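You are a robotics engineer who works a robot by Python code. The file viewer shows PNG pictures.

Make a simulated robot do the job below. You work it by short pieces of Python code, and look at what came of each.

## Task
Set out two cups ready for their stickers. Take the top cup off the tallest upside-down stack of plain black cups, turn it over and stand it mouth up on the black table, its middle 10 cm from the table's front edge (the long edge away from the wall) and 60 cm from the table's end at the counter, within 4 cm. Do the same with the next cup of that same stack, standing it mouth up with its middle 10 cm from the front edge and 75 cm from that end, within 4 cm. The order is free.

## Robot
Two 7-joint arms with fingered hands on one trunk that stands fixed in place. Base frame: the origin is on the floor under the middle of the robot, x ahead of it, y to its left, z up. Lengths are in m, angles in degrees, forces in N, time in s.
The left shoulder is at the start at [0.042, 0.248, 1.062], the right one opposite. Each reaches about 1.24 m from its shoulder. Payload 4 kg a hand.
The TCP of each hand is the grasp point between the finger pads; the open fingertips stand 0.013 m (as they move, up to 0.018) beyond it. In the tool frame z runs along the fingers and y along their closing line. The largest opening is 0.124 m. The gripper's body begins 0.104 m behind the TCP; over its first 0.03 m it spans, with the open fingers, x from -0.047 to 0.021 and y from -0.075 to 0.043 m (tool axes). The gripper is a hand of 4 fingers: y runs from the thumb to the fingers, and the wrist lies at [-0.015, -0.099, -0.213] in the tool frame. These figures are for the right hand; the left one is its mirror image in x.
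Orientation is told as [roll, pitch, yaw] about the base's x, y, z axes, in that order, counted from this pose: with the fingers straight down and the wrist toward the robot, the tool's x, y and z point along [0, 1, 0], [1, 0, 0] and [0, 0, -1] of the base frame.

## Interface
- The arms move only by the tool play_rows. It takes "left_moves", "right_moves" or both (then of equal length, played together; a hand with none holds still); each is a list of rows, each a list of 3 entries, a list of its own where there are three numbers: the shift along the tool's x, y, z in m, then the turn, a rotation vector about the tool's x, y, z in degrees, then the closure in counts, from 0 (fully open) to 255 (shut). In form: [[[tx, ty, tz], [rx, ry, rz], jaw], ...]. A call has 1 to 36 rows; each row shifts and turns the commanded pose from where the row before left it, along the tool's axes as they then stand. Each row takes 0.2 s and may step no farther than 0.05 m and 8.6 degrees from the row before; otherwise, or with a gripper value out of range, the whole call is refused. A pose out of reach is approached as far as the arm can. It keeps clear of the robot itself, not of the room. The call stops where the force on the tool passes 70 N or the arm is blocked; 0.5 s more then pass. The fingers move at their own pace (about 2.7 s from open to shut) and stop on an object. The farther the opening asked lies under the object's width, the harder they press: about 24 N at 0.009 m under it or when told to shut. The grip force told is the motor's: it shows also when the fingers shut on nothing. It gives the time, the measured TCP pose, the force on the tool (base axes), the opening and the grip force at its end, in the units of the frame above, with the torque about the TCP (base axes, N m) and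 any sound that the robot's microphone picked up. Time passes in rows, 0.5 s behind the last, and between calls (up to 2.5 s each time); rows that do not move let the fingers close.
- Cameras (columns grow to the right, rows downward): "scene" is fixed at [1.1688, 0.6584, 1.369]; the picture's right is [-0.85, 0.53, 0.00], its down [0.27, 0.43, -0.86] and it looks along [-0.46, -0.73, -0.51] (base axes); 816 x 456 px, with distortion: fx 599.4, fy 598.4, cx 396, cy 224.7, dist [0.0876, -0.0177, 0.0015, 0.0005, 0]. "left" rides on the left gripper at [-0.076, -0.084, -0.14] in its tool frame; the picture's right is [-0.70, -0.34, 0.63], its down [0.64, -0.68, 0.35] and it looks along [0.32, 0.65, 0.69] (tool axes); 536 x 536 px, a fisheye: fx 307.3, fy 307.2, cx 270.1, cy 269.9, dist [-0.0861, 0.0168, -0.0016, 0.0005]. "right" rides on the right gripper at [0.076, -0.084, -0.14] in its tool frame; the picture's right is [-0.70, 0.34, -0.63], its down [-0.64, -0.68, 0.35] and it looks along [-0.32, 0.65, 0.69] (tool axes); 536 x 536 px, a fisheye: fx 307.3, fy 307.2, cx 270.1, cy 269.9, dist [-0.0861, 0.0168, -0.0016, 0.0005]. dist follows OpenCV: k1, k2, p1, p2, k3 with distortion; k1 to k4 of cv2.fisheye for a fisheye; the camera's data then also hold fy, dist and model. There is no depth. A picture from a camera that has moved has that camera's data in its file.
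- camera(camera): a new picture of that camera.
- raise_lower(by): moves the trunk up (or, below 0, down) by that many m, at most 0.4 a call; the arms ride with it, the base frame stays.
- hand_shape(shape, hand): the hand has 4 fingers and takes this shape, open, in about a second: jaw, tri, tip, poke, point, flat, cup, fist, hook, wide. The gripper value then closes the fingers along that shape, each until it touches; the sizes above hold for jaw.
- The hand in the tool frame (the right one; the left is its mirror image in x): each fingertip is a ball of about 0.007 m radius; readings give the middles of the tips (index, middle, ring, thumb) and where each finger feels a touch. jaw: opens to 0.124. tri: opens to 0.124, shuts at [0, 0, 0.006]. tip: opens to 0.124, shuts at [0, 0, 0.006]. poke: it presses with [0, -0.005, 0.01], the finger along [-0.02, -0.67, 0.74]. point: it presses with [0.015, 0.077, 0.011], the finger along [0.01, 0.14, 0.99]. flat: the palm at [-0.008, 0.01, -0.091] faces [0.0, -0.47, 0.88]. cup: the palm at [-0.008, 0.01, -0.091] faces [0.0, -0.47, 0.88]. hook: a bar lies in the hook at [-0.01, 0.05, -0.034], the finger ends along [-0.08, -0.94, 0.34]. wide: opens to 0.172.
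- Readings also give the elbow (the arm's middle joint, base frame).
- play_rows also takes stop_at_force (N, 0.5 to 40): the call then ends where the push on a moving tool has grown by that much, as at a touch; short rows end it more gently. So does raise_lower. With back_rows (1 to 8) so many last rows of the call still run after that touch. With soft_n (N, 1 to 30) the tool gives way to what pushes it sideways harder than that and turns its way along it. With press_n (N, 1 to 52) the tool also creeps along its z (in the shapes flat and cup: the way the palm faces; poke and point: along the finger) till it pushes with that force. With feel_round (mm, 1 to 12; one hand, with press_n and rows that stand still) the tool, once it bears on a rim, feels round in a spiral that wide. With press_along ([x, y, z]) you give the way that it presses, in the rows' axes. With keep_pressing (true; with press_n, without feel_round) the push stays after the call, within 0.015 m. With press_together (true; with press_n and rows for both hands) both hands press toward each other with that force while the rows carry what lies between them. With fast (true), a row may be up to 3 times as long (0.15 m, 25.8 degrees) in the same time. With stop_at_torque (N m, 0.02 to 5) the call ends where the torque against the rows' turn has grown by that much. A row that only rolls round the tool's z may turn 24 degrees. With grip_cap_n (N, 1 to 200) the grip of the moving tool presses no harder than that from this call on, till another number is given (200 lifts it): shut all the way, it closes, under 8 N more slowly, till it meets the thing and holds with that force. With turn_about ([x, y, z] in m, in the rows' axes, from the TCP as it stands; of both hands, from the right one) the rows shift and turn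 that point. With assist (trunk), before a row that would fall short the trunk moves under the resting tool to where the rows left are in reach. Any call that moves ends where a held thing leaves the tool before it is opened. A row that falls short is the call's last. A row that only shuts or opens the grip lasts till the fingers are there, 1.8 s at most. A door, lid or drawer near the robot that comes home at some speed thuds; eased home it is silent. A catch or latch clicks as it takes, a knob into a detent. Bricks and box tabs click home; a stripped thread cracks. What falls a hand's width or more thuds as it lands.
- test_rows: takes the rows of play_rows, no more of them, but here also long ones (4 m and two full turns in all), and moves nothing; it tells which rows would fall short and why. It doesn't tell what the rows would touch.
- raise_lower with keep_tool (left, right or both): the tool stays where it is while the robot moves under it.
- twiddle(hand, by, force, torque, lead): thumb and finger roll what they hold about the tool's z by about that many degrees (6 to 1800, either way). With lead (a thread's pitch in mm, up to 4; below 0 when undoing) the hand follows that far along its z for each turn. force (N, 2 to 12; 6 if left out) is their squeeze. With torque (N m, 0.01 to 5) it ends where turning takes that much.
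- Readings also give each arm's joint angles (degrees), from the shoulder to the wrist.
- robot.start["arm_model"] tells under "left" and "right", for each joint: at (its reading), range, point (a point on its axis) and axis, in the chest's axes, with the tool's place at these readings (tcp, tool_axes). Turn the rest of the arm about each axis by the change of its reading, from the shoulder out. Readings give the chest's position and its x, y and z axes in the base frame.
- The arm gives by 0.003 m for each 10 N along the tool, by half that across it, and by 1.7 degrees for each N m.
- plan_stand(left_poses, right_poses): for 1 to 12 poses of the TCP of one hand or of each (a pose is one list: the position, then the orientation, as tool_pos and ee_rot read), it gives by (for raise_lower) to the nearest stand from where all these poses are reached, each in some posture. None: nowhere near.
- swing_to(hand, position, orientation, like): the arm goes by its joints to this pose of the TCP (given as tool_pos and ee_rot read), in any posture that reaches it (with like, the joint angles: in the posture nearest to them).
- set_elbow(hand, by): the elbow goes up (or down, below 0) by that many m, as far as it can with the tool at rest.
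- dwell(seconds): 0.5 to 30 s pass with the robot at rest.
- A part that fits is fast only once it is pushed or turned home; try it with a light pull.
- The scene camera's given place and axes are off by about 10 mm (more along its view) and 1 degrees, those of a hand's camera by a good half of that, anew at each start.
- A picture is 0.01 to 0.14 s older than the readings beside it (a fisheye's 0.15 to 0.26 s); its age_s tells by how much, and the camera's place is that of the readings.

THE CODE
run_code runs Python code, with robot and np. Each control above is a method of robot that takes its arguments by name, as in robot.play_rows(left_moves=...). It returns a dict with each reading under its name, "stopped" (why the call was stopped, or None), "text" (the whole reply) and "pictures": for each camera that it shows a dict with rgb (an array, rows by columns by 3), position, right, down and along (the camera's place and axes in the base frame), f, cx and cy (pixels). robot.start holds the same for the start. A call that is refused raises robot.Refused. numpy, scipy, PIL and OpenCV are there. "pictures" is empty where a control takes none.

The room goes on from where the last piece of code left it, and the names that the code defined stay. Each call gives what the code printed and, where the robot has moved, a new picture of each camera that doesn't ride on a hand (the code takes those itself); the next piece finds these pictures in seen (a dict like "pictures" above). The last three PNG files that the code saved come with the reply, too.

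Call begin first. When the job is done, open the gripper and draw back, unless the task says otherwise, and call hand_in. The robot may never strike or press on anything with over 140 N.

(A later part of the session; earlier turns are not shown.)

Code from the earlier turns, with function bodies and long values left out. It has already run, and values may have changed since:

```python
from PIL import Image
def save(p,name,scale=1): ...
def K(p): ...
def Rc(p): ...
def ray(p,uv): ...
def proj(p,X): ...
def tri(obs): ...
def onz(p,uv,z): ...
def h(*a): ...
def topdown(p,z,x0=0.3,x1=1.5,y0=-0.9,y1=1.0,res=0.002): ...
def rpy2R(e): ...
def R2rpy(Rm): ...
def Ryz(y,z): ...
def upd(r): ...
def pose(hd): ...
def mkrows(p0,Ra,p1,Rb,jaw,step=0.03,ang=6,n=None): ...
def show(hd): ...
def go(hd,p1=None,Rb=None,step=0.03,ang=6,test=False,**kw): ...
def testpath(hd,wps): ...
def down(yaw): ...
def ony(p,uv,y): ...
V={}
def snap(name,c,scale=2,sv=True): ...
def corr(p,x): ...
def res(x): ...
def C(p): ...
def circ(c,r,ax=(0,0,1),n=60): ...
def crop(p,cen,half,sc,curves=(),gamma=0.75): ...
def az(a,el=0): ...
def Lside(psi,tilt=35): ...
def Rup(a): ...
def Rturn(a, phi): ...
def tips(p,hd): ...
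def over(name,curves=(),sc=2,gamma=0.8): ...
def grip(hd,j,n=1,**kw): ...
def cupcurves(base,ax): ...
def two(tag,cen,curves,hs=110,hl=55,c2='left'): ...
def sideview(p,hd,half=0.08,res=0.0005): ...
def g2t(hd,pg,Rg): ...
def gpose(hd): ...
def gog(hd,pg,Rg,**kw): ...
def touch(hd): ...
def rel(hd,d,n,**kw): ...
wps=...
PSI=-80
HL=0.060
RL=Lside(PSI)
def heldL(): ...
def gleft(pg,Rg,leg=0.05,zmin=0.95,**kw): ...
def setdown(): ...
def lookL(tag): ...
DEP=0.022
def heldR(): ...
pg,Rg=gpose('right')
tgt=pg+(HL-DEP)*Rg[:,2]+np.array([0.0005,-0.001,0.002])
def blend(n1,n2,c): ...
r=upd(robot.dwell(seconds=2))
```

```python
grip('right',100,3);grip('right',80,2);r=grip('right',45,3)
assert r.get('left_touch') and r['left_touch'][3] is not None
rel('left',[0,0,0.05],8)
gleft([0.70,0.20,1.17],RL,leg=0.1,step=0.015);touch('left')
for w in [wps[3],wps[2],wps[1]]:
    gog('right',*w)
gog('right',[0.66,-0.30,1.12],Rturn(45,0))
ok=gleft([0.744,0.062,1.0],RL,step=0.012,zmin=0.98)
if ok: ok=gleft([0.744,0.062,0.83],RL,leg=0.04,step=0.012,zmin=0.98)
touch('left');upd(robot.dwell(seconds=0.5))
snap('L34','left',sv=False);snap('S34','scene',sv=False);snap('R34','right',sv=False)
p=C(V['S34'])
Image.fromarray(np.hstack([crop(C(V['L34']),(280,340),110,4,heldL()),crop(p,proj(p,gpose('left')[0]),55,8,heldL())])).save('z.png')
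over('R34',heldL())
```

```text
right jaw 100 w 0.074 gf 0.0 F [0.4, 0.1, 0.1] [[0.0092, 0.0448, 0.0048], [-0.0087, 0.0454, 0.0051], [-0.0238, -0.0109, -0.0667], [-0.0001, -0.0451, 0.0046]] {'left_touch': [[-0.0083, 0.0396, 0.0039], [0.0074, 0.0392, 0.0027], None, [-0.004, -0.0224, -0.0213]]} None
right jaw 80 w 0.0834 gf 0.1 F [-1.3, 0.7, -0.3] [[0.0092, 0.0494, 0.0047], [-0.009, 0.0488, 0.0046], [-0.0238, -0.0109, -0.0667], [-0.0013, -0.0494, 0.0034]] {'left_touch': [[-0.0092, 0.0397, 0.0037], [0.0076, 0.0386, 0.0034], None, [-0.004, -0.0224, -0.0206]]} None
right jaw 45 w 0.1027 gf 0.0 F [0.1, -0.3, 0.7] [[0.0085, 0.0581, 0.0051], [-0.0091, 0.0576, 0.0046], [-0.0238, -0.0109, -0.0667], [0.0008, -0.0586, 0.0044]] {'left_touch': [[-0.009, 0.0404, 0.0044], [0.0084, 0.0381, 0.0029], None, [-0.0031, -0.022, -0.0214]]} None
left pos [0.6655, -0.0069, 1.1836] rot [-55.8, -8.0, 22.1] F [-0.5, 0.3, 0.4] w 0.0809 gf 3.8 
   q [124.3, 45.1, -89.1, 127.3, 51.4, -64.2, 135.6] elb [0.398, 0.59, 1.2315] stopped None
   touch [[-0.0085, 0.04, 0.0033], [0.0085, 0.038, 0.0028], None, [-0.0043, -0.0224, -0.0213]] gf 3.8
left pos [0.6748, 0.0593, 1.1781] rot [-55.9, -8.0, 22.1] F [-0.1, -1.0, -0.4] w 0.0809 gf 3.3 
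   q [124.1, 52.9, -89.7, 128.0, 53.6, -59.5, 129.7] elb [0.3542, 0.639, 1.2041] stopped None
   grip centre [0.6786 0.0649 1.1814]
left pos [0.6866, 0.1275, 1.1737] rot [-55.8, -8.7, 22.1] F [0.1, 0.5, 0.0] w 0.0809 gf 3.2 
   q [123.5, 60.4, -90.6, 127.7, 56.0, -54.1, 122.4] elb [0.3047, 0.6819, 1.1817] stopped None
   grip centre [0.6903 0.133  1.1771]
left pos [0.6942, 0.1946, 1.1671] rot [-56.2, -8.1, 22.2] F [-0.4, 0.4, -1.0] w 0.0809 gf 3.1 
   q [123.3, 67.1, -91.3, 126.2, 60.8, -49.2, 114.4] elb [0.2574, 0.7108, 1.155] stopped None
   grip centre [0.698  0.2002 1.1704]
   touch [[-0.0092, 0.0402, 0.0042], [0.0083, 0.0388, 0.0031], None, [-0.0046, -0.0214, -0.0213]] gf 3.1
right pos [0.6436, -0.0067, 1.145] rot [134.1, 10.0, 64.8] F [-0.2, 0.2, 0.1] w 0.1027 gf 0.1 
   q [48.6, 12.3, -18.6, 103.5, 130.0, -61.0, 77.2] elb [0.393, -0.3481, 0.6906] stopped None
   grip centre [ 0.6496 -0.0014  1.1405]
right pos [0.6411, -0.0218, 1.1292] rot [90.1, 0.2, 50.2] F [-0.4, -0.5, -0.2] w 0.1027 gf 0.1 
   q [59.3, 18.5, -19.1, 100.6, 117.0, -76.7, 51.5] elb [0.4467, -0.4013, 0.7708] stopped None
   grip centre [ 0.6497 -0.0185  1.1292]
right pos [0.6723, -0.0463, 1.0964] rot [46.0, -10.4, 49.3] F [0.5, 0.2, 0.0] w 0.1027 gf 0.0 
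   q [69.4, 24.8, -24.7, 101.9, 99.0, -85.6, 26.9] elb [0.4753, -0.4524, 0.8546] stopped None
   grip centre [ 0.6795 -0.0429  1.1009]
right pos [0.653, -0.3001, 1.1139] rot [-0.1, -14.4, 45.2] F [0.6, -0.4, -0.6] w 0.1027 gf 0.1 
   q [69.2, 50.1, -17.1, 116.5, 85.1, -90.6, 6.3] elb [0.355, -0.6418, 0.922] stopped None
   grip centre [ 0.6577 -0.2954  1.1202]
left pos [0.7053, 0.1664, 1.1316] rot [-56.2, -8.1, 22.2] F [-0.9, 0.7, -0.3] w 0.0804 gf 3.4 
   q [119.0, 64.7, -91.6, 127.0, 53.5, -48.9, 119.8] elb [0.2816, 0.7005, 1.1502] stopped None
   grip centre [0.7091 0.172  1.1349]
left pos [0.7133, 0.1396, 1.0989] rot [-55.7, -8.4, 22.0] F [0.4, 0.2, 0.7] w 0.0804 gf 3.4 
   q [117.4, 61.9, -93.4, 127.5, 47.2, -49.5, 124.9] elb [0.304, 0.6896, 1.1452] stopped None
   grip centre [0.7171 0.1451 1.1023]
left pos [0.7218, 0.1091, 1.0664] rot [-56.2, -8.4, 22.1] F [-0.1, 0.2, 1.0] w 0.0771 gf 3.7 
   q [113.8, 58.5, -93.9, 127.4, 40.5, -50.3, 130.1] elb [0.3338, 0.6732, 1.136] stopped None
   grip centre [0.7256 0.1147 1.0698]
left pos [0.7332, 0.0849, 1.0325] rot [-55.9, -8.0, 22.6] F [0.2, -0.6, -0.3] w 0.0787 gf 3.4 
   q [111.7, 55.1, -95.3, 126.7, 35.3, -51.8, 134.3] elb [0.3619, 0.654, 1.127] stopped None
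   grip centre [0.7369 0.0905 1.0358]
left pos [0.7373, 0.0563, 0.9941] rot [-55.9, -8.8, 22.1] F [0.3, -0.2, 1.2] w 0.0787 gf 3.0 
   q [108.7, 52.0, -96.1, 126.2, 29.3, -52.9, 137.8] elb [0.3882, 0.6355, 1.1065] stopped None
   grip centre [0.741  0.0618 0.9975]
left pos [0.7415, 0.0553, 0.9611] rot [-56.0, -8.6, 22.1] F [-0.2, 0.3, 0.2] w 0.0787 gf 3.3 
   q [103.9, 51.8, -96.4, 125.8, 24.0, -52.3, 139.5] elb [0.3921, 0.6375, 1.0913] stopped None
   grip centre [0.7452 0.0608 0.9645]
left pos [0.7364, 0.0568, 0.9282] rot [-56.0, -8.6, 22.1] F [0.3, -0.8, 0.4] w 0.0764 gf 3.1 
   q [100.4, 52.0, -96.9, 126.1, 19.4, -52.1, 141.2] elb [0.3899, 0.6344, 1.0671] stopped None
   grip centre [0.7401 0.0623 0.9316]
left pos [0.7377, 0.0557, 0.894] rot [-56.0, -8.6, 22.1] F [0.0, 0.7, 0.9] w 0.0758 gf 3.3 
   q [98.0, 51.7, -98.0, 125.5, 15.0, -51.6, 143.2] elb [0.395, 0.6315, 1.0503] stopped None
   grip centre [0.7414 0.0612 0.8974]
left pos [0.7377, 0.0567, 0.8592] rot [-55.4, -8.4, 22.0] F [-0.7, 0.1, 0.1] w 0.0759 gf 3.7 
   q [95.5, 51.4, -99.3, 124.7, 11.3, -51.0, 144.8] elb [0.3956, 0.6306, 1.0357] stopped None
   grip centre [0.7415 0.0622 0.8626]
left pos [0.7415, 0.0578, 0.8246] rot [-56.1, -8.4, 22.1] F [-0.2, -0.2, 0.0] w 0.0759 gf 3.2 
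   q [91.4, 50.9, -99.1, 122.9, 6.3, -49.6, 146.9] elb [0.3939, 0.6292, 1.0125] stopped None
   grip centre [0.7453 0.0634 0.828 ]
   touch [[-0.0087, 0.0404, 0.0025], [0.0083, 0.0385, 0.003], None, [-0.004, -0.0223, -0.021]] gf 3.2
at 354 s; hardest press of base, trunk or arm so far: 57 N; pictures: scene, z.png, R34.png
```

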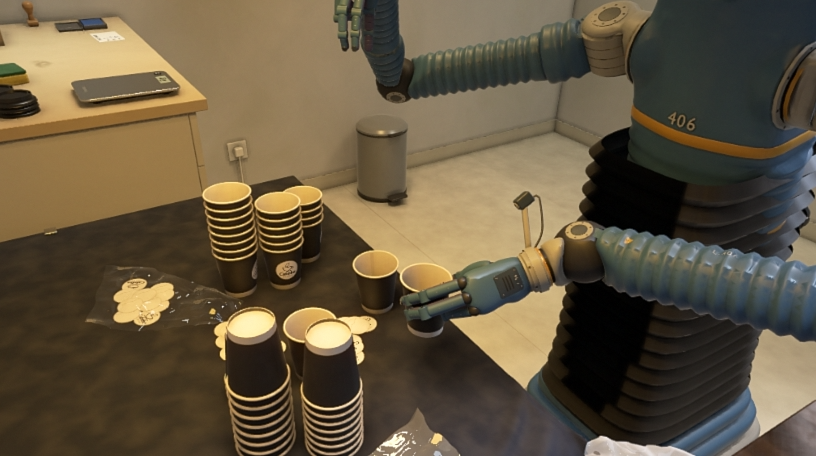

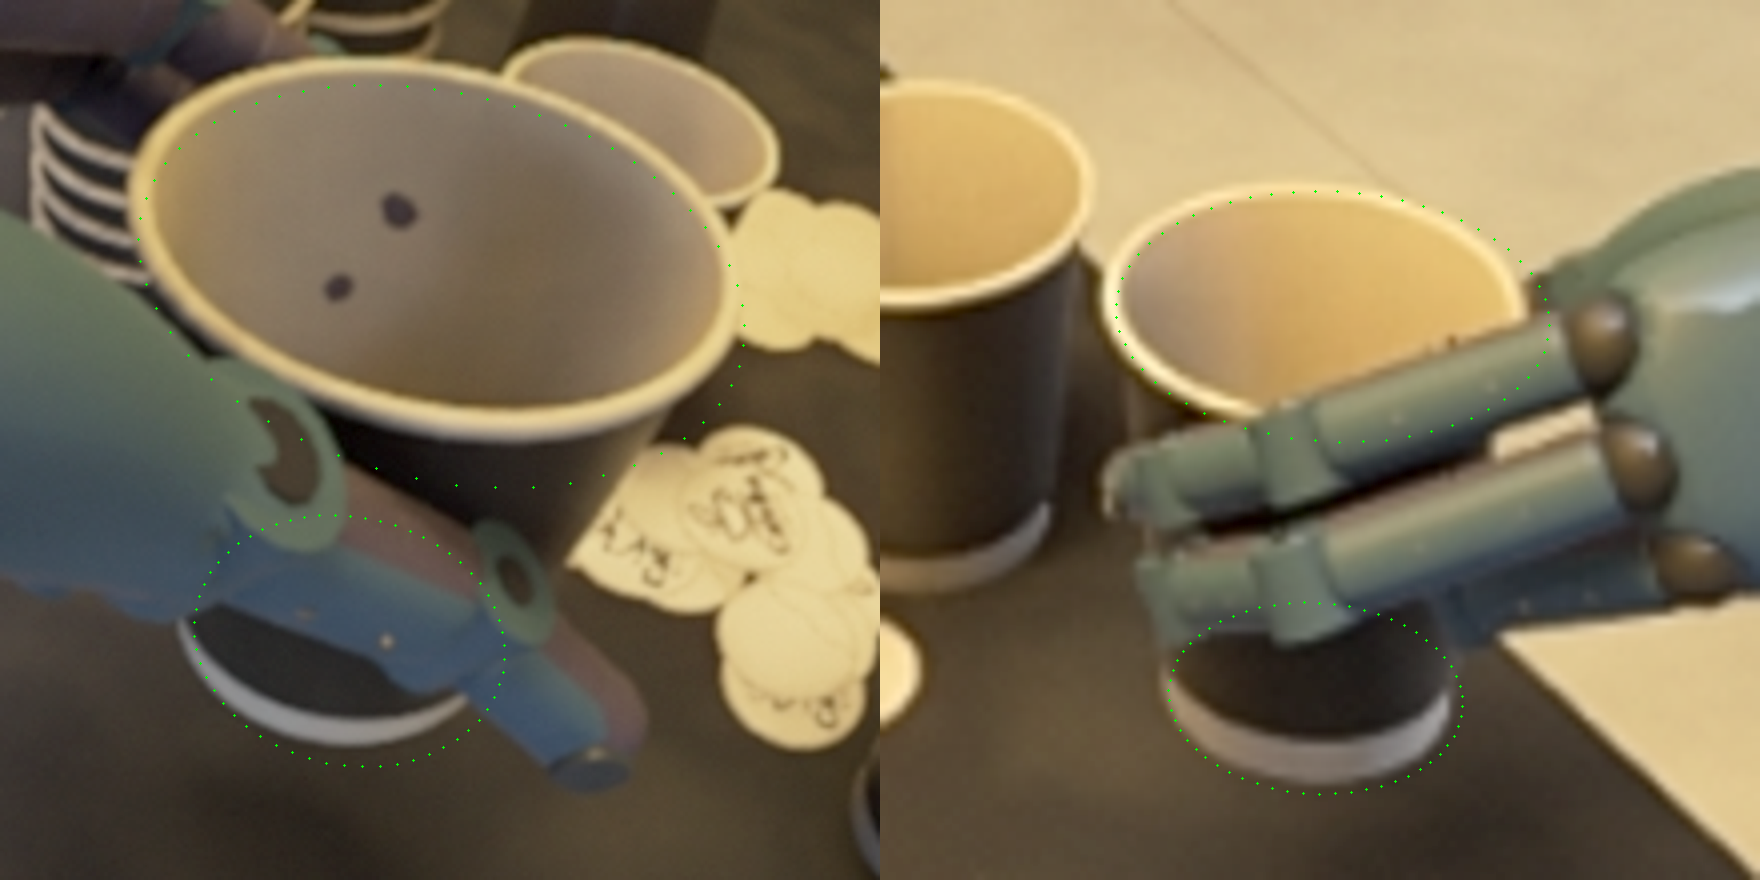

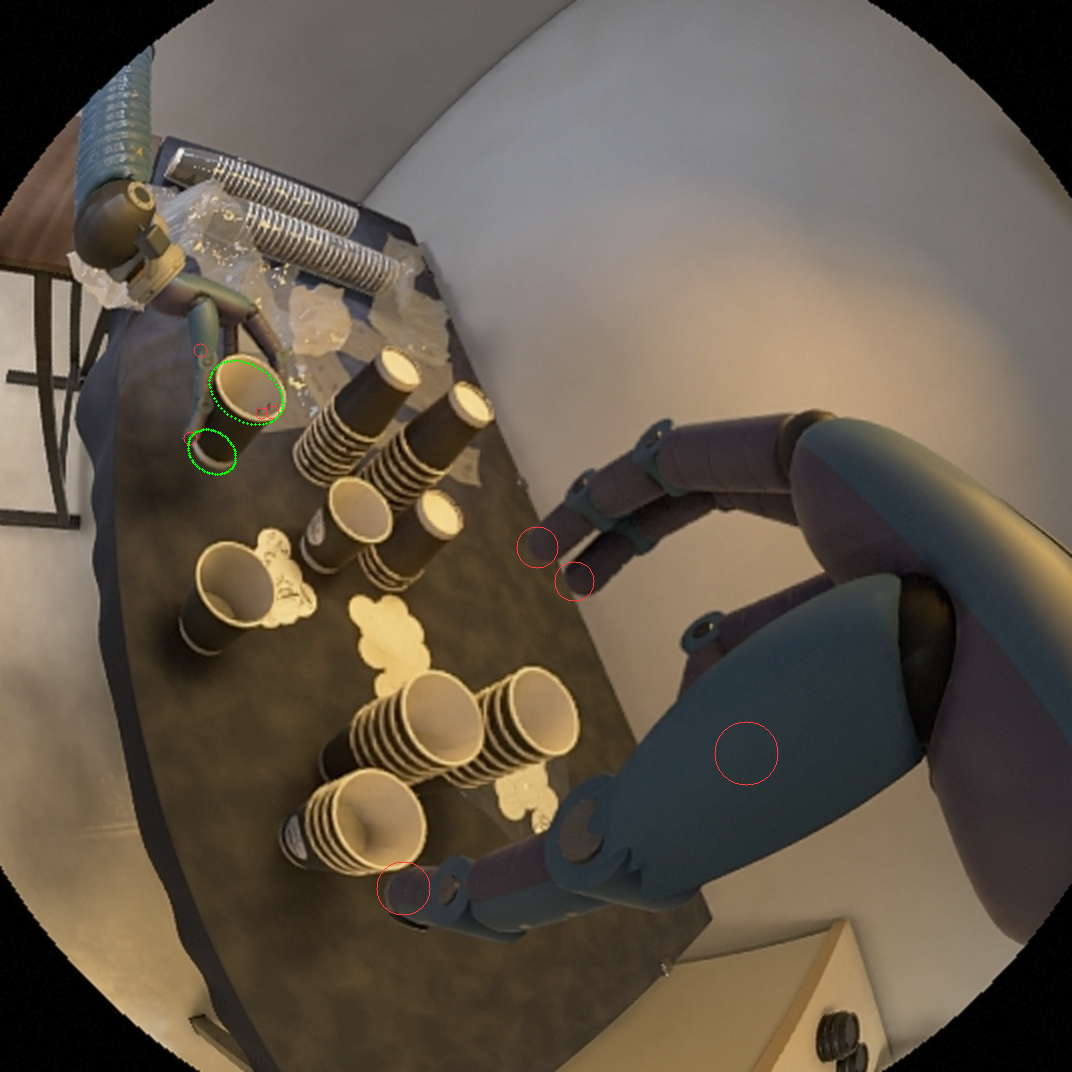

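```python
upd(robot.set_elbow(hand='left',by=0.04));show('left')
ok=gleft([0.743,0.061,0.770],RL,leg=0.03,step=0.008,zmin=0.96)
r=upd(robot.dwell(seconds=1.5));f0=np.array(r['left_mean force']);print(f0,gpose('left')[0])
if ok: setdown()
lookL('35')
```

```text
left pos [0.7419, 0.0568, 0.8267] rot [-56.2, -8.4, 22.0] F [-0.1, 0.4, -0.1] w 0.0759 gf 3.5 
   q [96.7, 50.0, -105.7, 122.7, 4.7, -49.2, 152.1] elb [0.4006, 0.6249, 1.0416] stopped None
left pos [0.7413, 0.0569, 0.8082] rot [-56.2, -8.4, 22.0] F [1.1, -0.3, 0.3] w 0.0759 gf 3.5 
   q [94.1, 50.0, -104.6, 122.3, 2.7, -49.2, 152.0] elb [0.4023, 0.626, 1.0263] stopped None
   grip centre [0.7451 0.0625 0.8116]
left pos [0.7411, 0.0551, 0.7851] rot [-55.6, -8.0, 21.9] F [-0.5, 0.0, -0.9] w 0.0759 gf 2.8 
   q [91.8, 49.6, -104.3, 121.4, 1.2, -49.1, 152.0] elb [0.3993, 0.6237, 1.0118] stopped None
   grip centre [0.7449 0.0606 0.7885]
left pos [0.7391, 0.0568, 0.7653] rot [-55.9, -9.0, 22.5] F [0.2, -0.4, 0.4] w 0.0759 gf 3.1 
   q [86.6, 49.8, -100.7, 121.0, -1.8, -49.8, 150.6] elb [0.3946, 0.6218, 0.9772] stopped None
   grip centre [0.7428 0.0624 0.7687]
[ 0.15  0.14 -0.05] [0.7427 0.0624 0.7688]
left pos [0.7401, 0.0578, 0.7645] rot [-55.9, -9.0, 22.5] F [0.0, -0.3, -0.3] w 0.0759 gf 3.2 
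   q [86.3, 49.8, -100.6, 120.8, -2.0, -49.7, 150.7] elb [0.3961, 0.6213, 0.9769] stopped None
   touch [[-0.0092, 0.0399, 0.0037], [0.0085, 0.0387, 0.0038], None, [-0.0043, -0.0217, -0.0207]] gf 3.2
>> 0 [-0.18 -0.22 -0.2 ] [0.7421 0.0631 0.7682]
left pos [0.739, 0.0573, 0.7622] rot [-55.9, -9.0, 22.5] F [-0.3, 0.4, 0.2] w 0.0759 gf 3.7 
   q [85.9, 49.7, -100.5, 120.7, -2.4, -49.7, 150.8] elb [0.3964, 0.6192, 0.9727] stopped None
   touch [[-0.0086, 0.0398, 0.003], [0.0089, 0.0377, 0.0026], None, [-0.004, -0.0222, -0.021]] gf 3.7
>> 1 [-0.45  0.03 -0.24] [0.7428 0.063  0.7657]
left pos [0.7388, 0.0568, 0.7601] rot [-55.9, -9.0, 22.5] F [-1.0, -0.2, 0.4] w 0.0759 gf 3.3 
   q [85.8, 49.7, -100.5, 120.7, -2.5, -49.7, 150.8] elb [0.3964, 0.6192, 0.9727] stopped None
   touch [[-0.0093, 0.0395, 0.0026], [0.008, 0.0375, 0.0029], None, [-0.0036, -0.0219, -0.0211]] gf 3.3
>> 2 [ 0.11 -0.18  0.01] [0.7425 0.0624 0.7634]
left pos [0.7399, 0.0553, 0.7591] rot [-55.9, -9.0, 22.5] F [0.4, 0.5, -0.3] w 0.0759 gf 3.1 
   q [85.6, 49.5, -100.4, 120.4, -2.6, -49.6, 150.8] elb [0.3938, 0.621, 0.9699] stopped None
   touch [[-0.0091, 0.0407, 0.0032], [0.0074, 0.0381, 0.0026], None, [-0.0041, -0.0214, -0.0216]] gf 3.1
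>> 3 [-0.04 -0.04 -0.27] [0.7437 0.061  0.7625]
left pos [0.7393, 0.0559, 0.757] rot [-55.9, -9.0, 22.5] F [0.2, 0.0, -0.2] w 0.0759 gf 2.8 
   q [85.3, 49.6, -100.3, 120.4, -3.0, -49.6, 150.9] elb [0.3958, 0.6184, 0.9688] stopped None
   touch [[-0.0088, 0.04, 0.0036], [0.0087, 0.0381, 0.0033], None, [-0.0039, -0.0216, -0.0222]] gf 2.8
>> 4 [-0.28 -0.17  0.13] [0.743  0.0615 0.7603]
left pos [0.7375, 0.055, 0.7547] rot [-55.9, -9.0, 22.5] F [-0.3, -0.1, 1.3] w 0.0759 gf 3.1 
   q [85.0, 49.5, -100.3, 120.4, -3.2, -49.7, 150.9] elb [0.3923, 0.6192, 0.9696] stopped None
   touch [[-0.0091, 0.0406, 0.0024], [0.0087, 0.0378, 0.0035], None, [-0.0043, -0.0225, -0.0209]] gf 3.1
>> 5 [ 0.28 -0.34  1.25] [0.7413 0.0609 0.7578]
at 373 s; hardest press of base, trunk or arm so far: 57 N; pictures: scene, z.png
```

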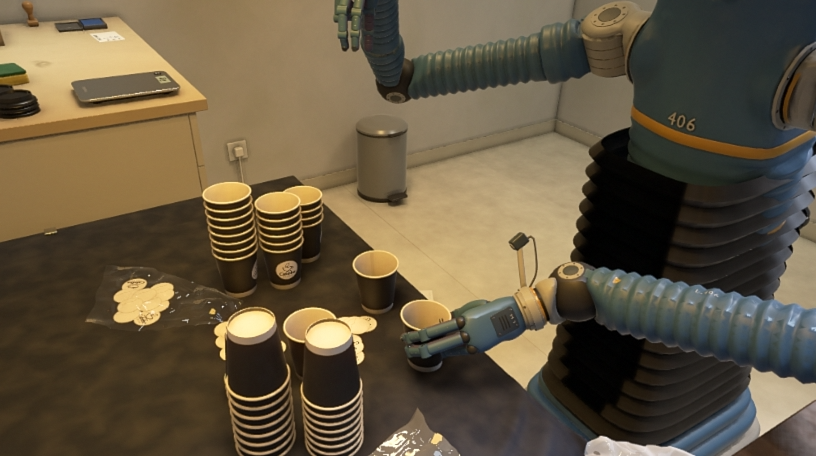

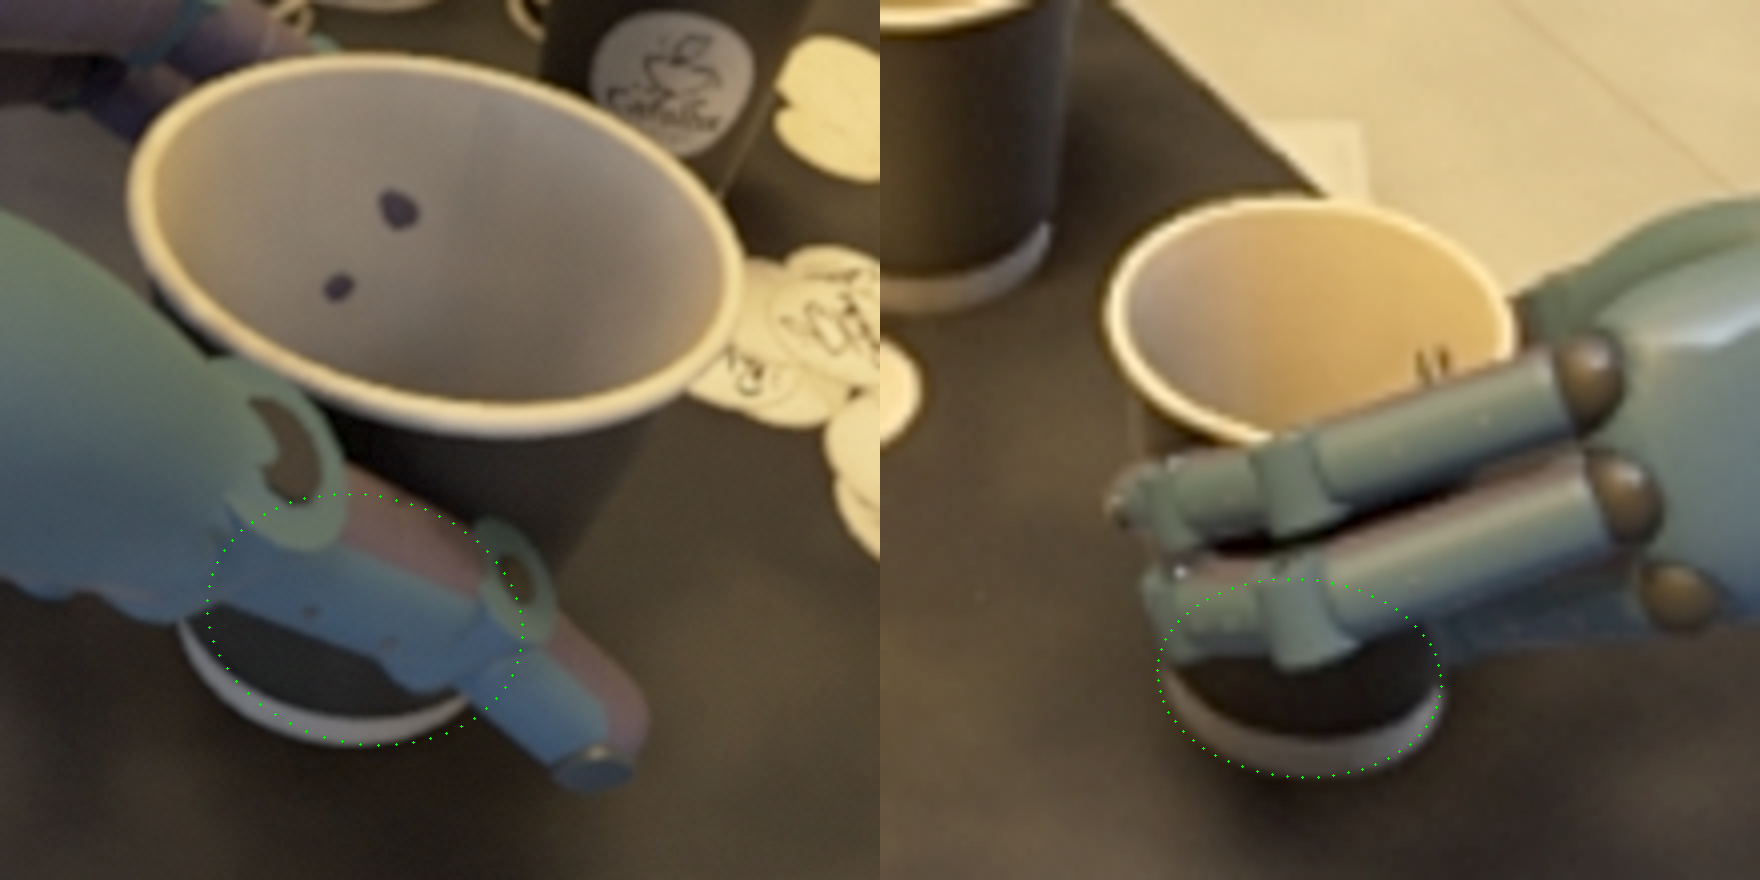

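```python
for j in (88,80,70,50,15): grip('left',j,3)
g=gpose('left')[0]
gleft(g-0.03*az(PSI)+[0,0,0.02],RL,step=0.008,zmin=0.96)
gleft(g-0.08*az(PSI)+[0,0,0.10],RL,step=0.015,zmin=0.96)
gleft([0.68,0.18,1.02],RL,leg=0.08,step=0.02,zmin=0.96)
grip('left',0,3);grip('right',0,3)
upd(robot.dwell(seconds=2))
cv=cupcurves([0.738,-0.099,0.70],[0,0,1])+cupcurves([0.745,0.062,0.70],[0,0,1])
cv+=[np.linspace([0.648,-0.688,0.7],[0.648,0.3,0.7],100),np.linspace([0.648,-0.688,0.7],[1.37,-0.688,0.7],70)]
for n,c in(('L36','left'),('R36','right'),('S36','scene')):
    snap(n,c,sv=False);over(n,cv)
```

```text
left jaw 88 w 0.0807 gf 0.0 F [-0.9, -0.8, 0.5] [[-0.0088, 0.0472, 0.0041], [0.0093, 0.0464, 0.0047], [0.0242, -0.0109, -0.0682], [-0.0007, -0.0481, 0.0038]] {} None
left jaw 80 w 0.0849 gf 0.0 F [-0.1, 0.8, -0.2] [[-0.009, 0.0489, 0.0055], [0.0092, 0.0491, 0.0052], [0.0234, -0.0105, -0.0677], [-0.0004, -0.0505, 0.0042]] {} None
left jaw 70 w 0.0899 gf 0.1 F [-0.2, 0.7, 0.5] [[-0.0092, 0.052, 0.0049], [0.0095, 0.0521, 0.0046], [0.0234, -0.0105, -0.0677], [-0.0006, -0.0537, 0.0065]] {} None
left jaw 50 w 0.1004 gf 0.1 F [-0.7, -0.6, -0.2] [[-0.0092, 0.0574, 0.005], [0.0078, 0.0575, 0.0055], [0.0234, -0.0105, -0.0677], [-0.0007, -0.0581, 0.0043]] {} None
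left jaw 15 w 0.1119 gf 0.1 F [-0.7, -0.8, -0.8] [[-0.0091, 0.0643, 0.0052], [0.008, 0.0658, 0.0053], [0.0234, -0.0105, -0.0677], [-0.0001, -0.0659, 0.0023]] {} None
left pos [0.7332, 0.0859, 0.774] rot [-55.8, -8.3, 22.2] F [-0.2, -0.2, -0.1] w 0.1119 gf 0.0 
   q [87.8, 53.5, -101.0, 122.3, -0.1, -47.0, 149.7] elb [0.3717, 0.6445, 0.9893] stopped None
   grip centre [0.737  0.0915 0.7774]
left pos [0.7294, 0.1099, 0.8138] rot [-55.8, -8.3, 22.1] F [-0.3, -0.4, 0.3] w 0.1119 gf 0.0 
   q [91.3, 57.1, -100.6, 124.7, 4.9, -45.4, 146.7] elb [0.3554, 0.6644, 1.0146] stopped None
   grip centre [0.7332 0.1154 0.8172]
left pos [0.7249, 0.137, 0.8528] rot [-55.8, -8.3, 22.1] F [-0.1, -0.1, 0.0] w 0.1119 gf 0.1 
   q [96.1, 60.8, -101.2, 126.6, 10.4, -43.6, 143.7] elb [0.327, 0.6859, 1.0403] stopped None
   grip centre [0.7287 0.1425 0.8562]
left pos [0.706, 0.149, 0.9082] rot [-56.0, -8.4, 22.3] F [0.9, 0.4, -1.3] w 0.1119 gf 0.1 
   q [100.8, 63.8, -100.3, 130.0, 17.3, -44.2, 140.0] elb [0.3012, 0.7009, 1.0643] stopped None
   grip centre [0.7097 0.1546 0.9116]
left pos [0.6935, 0.1631, 0.9638] rot [-56.2, -8.2, 21.8] F [0.2, -0.1, -0.2] w 0.1119 gf 0.1 
   q [106.7, 66.6, -99.8, 131.8, 26.6, -43.7, 134.7] elb [0.2791, 0.7102, 1.0914] stopped None
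   grip centre [0.6973 0.1686 0.9671]
left pos [0.6744, 0.174, 1.016] rot [-55.7, -8.4, 22.2] F [-0.4, 0.7, 0.7] w 0.1119 gf 0.1 
   q [114.8, 68.7, -100.8, 134.1, 35.4, -45.6, 130.9] elb [0.2557, 0.7174, 1.1147] stopped None
   grip centre [0.6781 0.1795 1.0194]
left jaw 0 w 0.1186 gf 0.0 F [-0.2, -0.1, -0.3] [[-0.0094, 0.0691, 0.0048], [0.0082, 0.0687, 0.0046], [0.0234, -0.0105, -0.0677], [-0.0001, -0.0694, 0.0008]] {} None
right jaw 0 w 0.1169 gf 0.1 F [0.4, 0.3, 0.8] [[0.0089, 0.0689, 0.0052], [-0.008, 0.0685, 0.0047], [-0.0238, -0.0109, -0.0667], [0.0004, -0.0692, 0.0012]] {} None
at 404 s; hardest press of base, trunk or arm so far: 57 N; pictures: scene, L36.png, R36.png, S36.png
```

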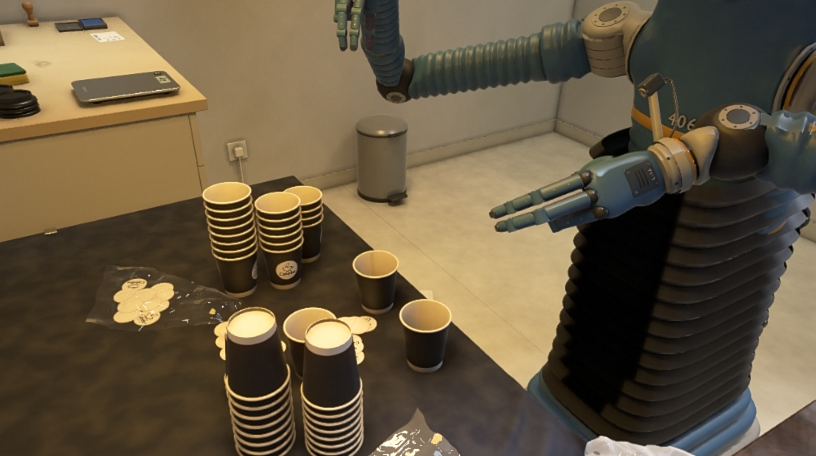

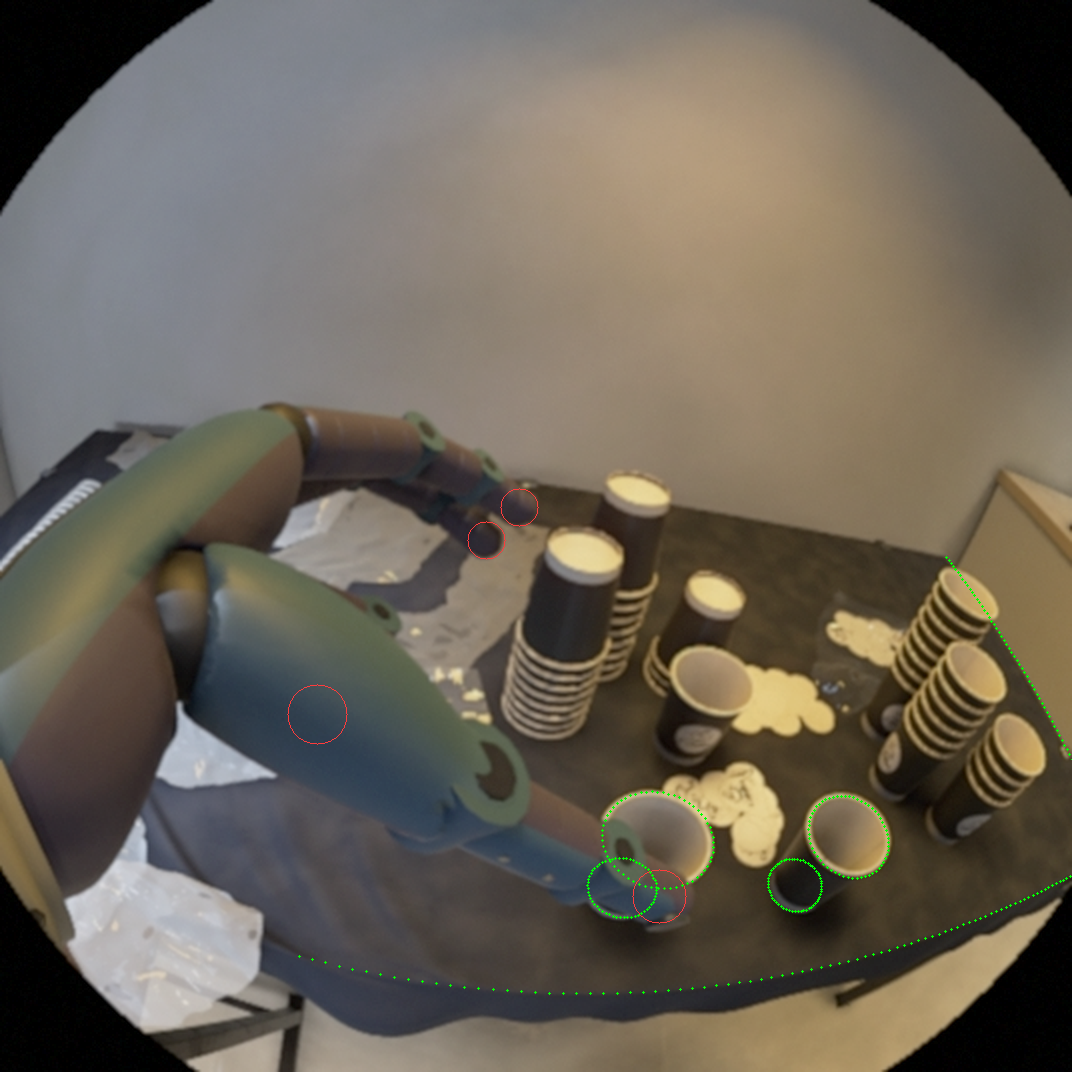

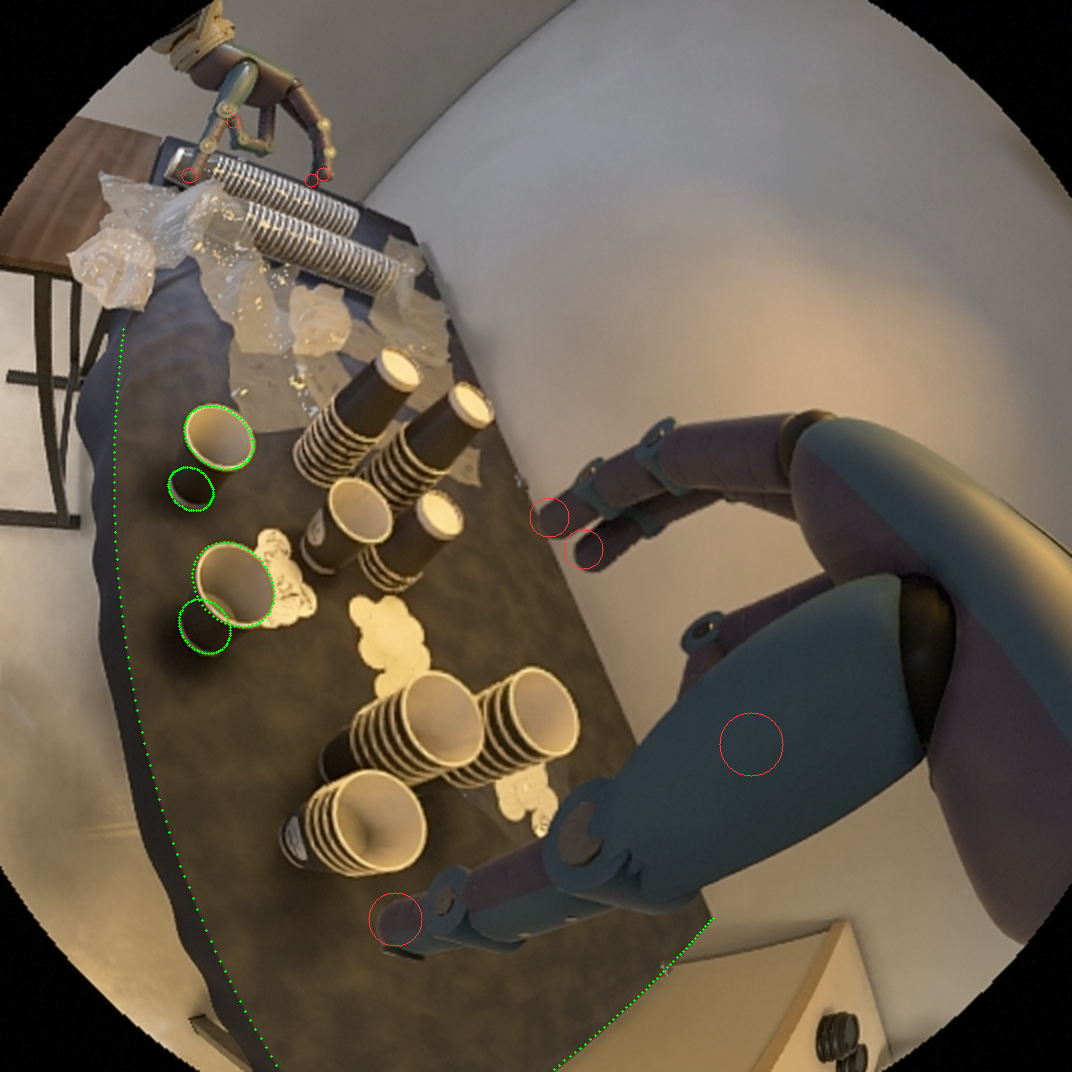

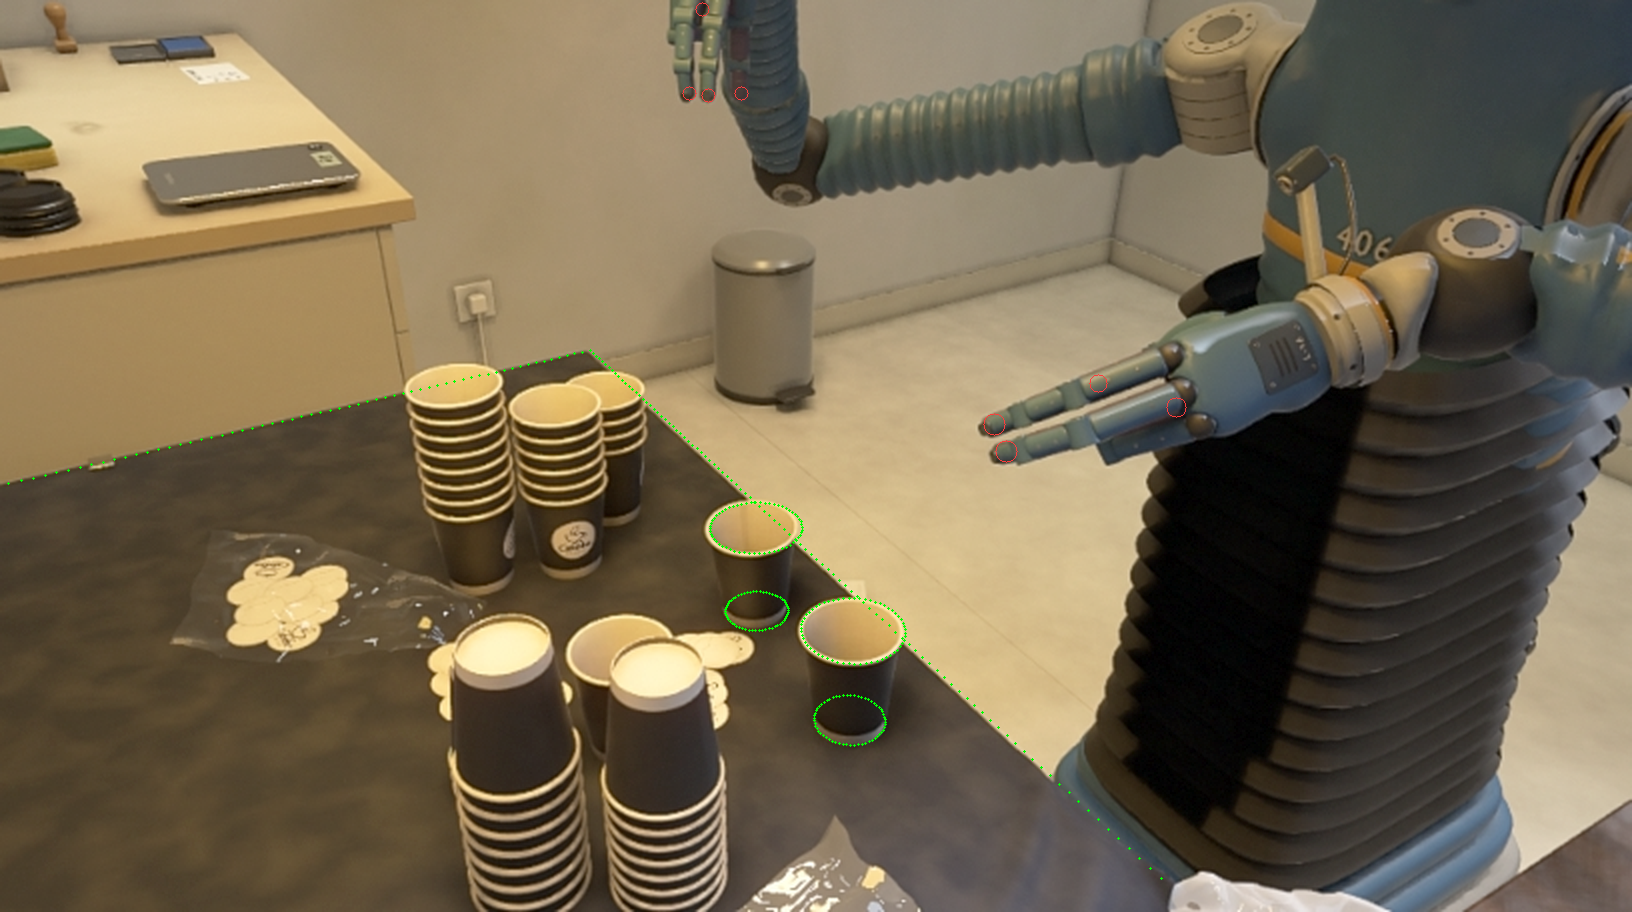

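Request:
hand_in()

```text
Handed in.
```

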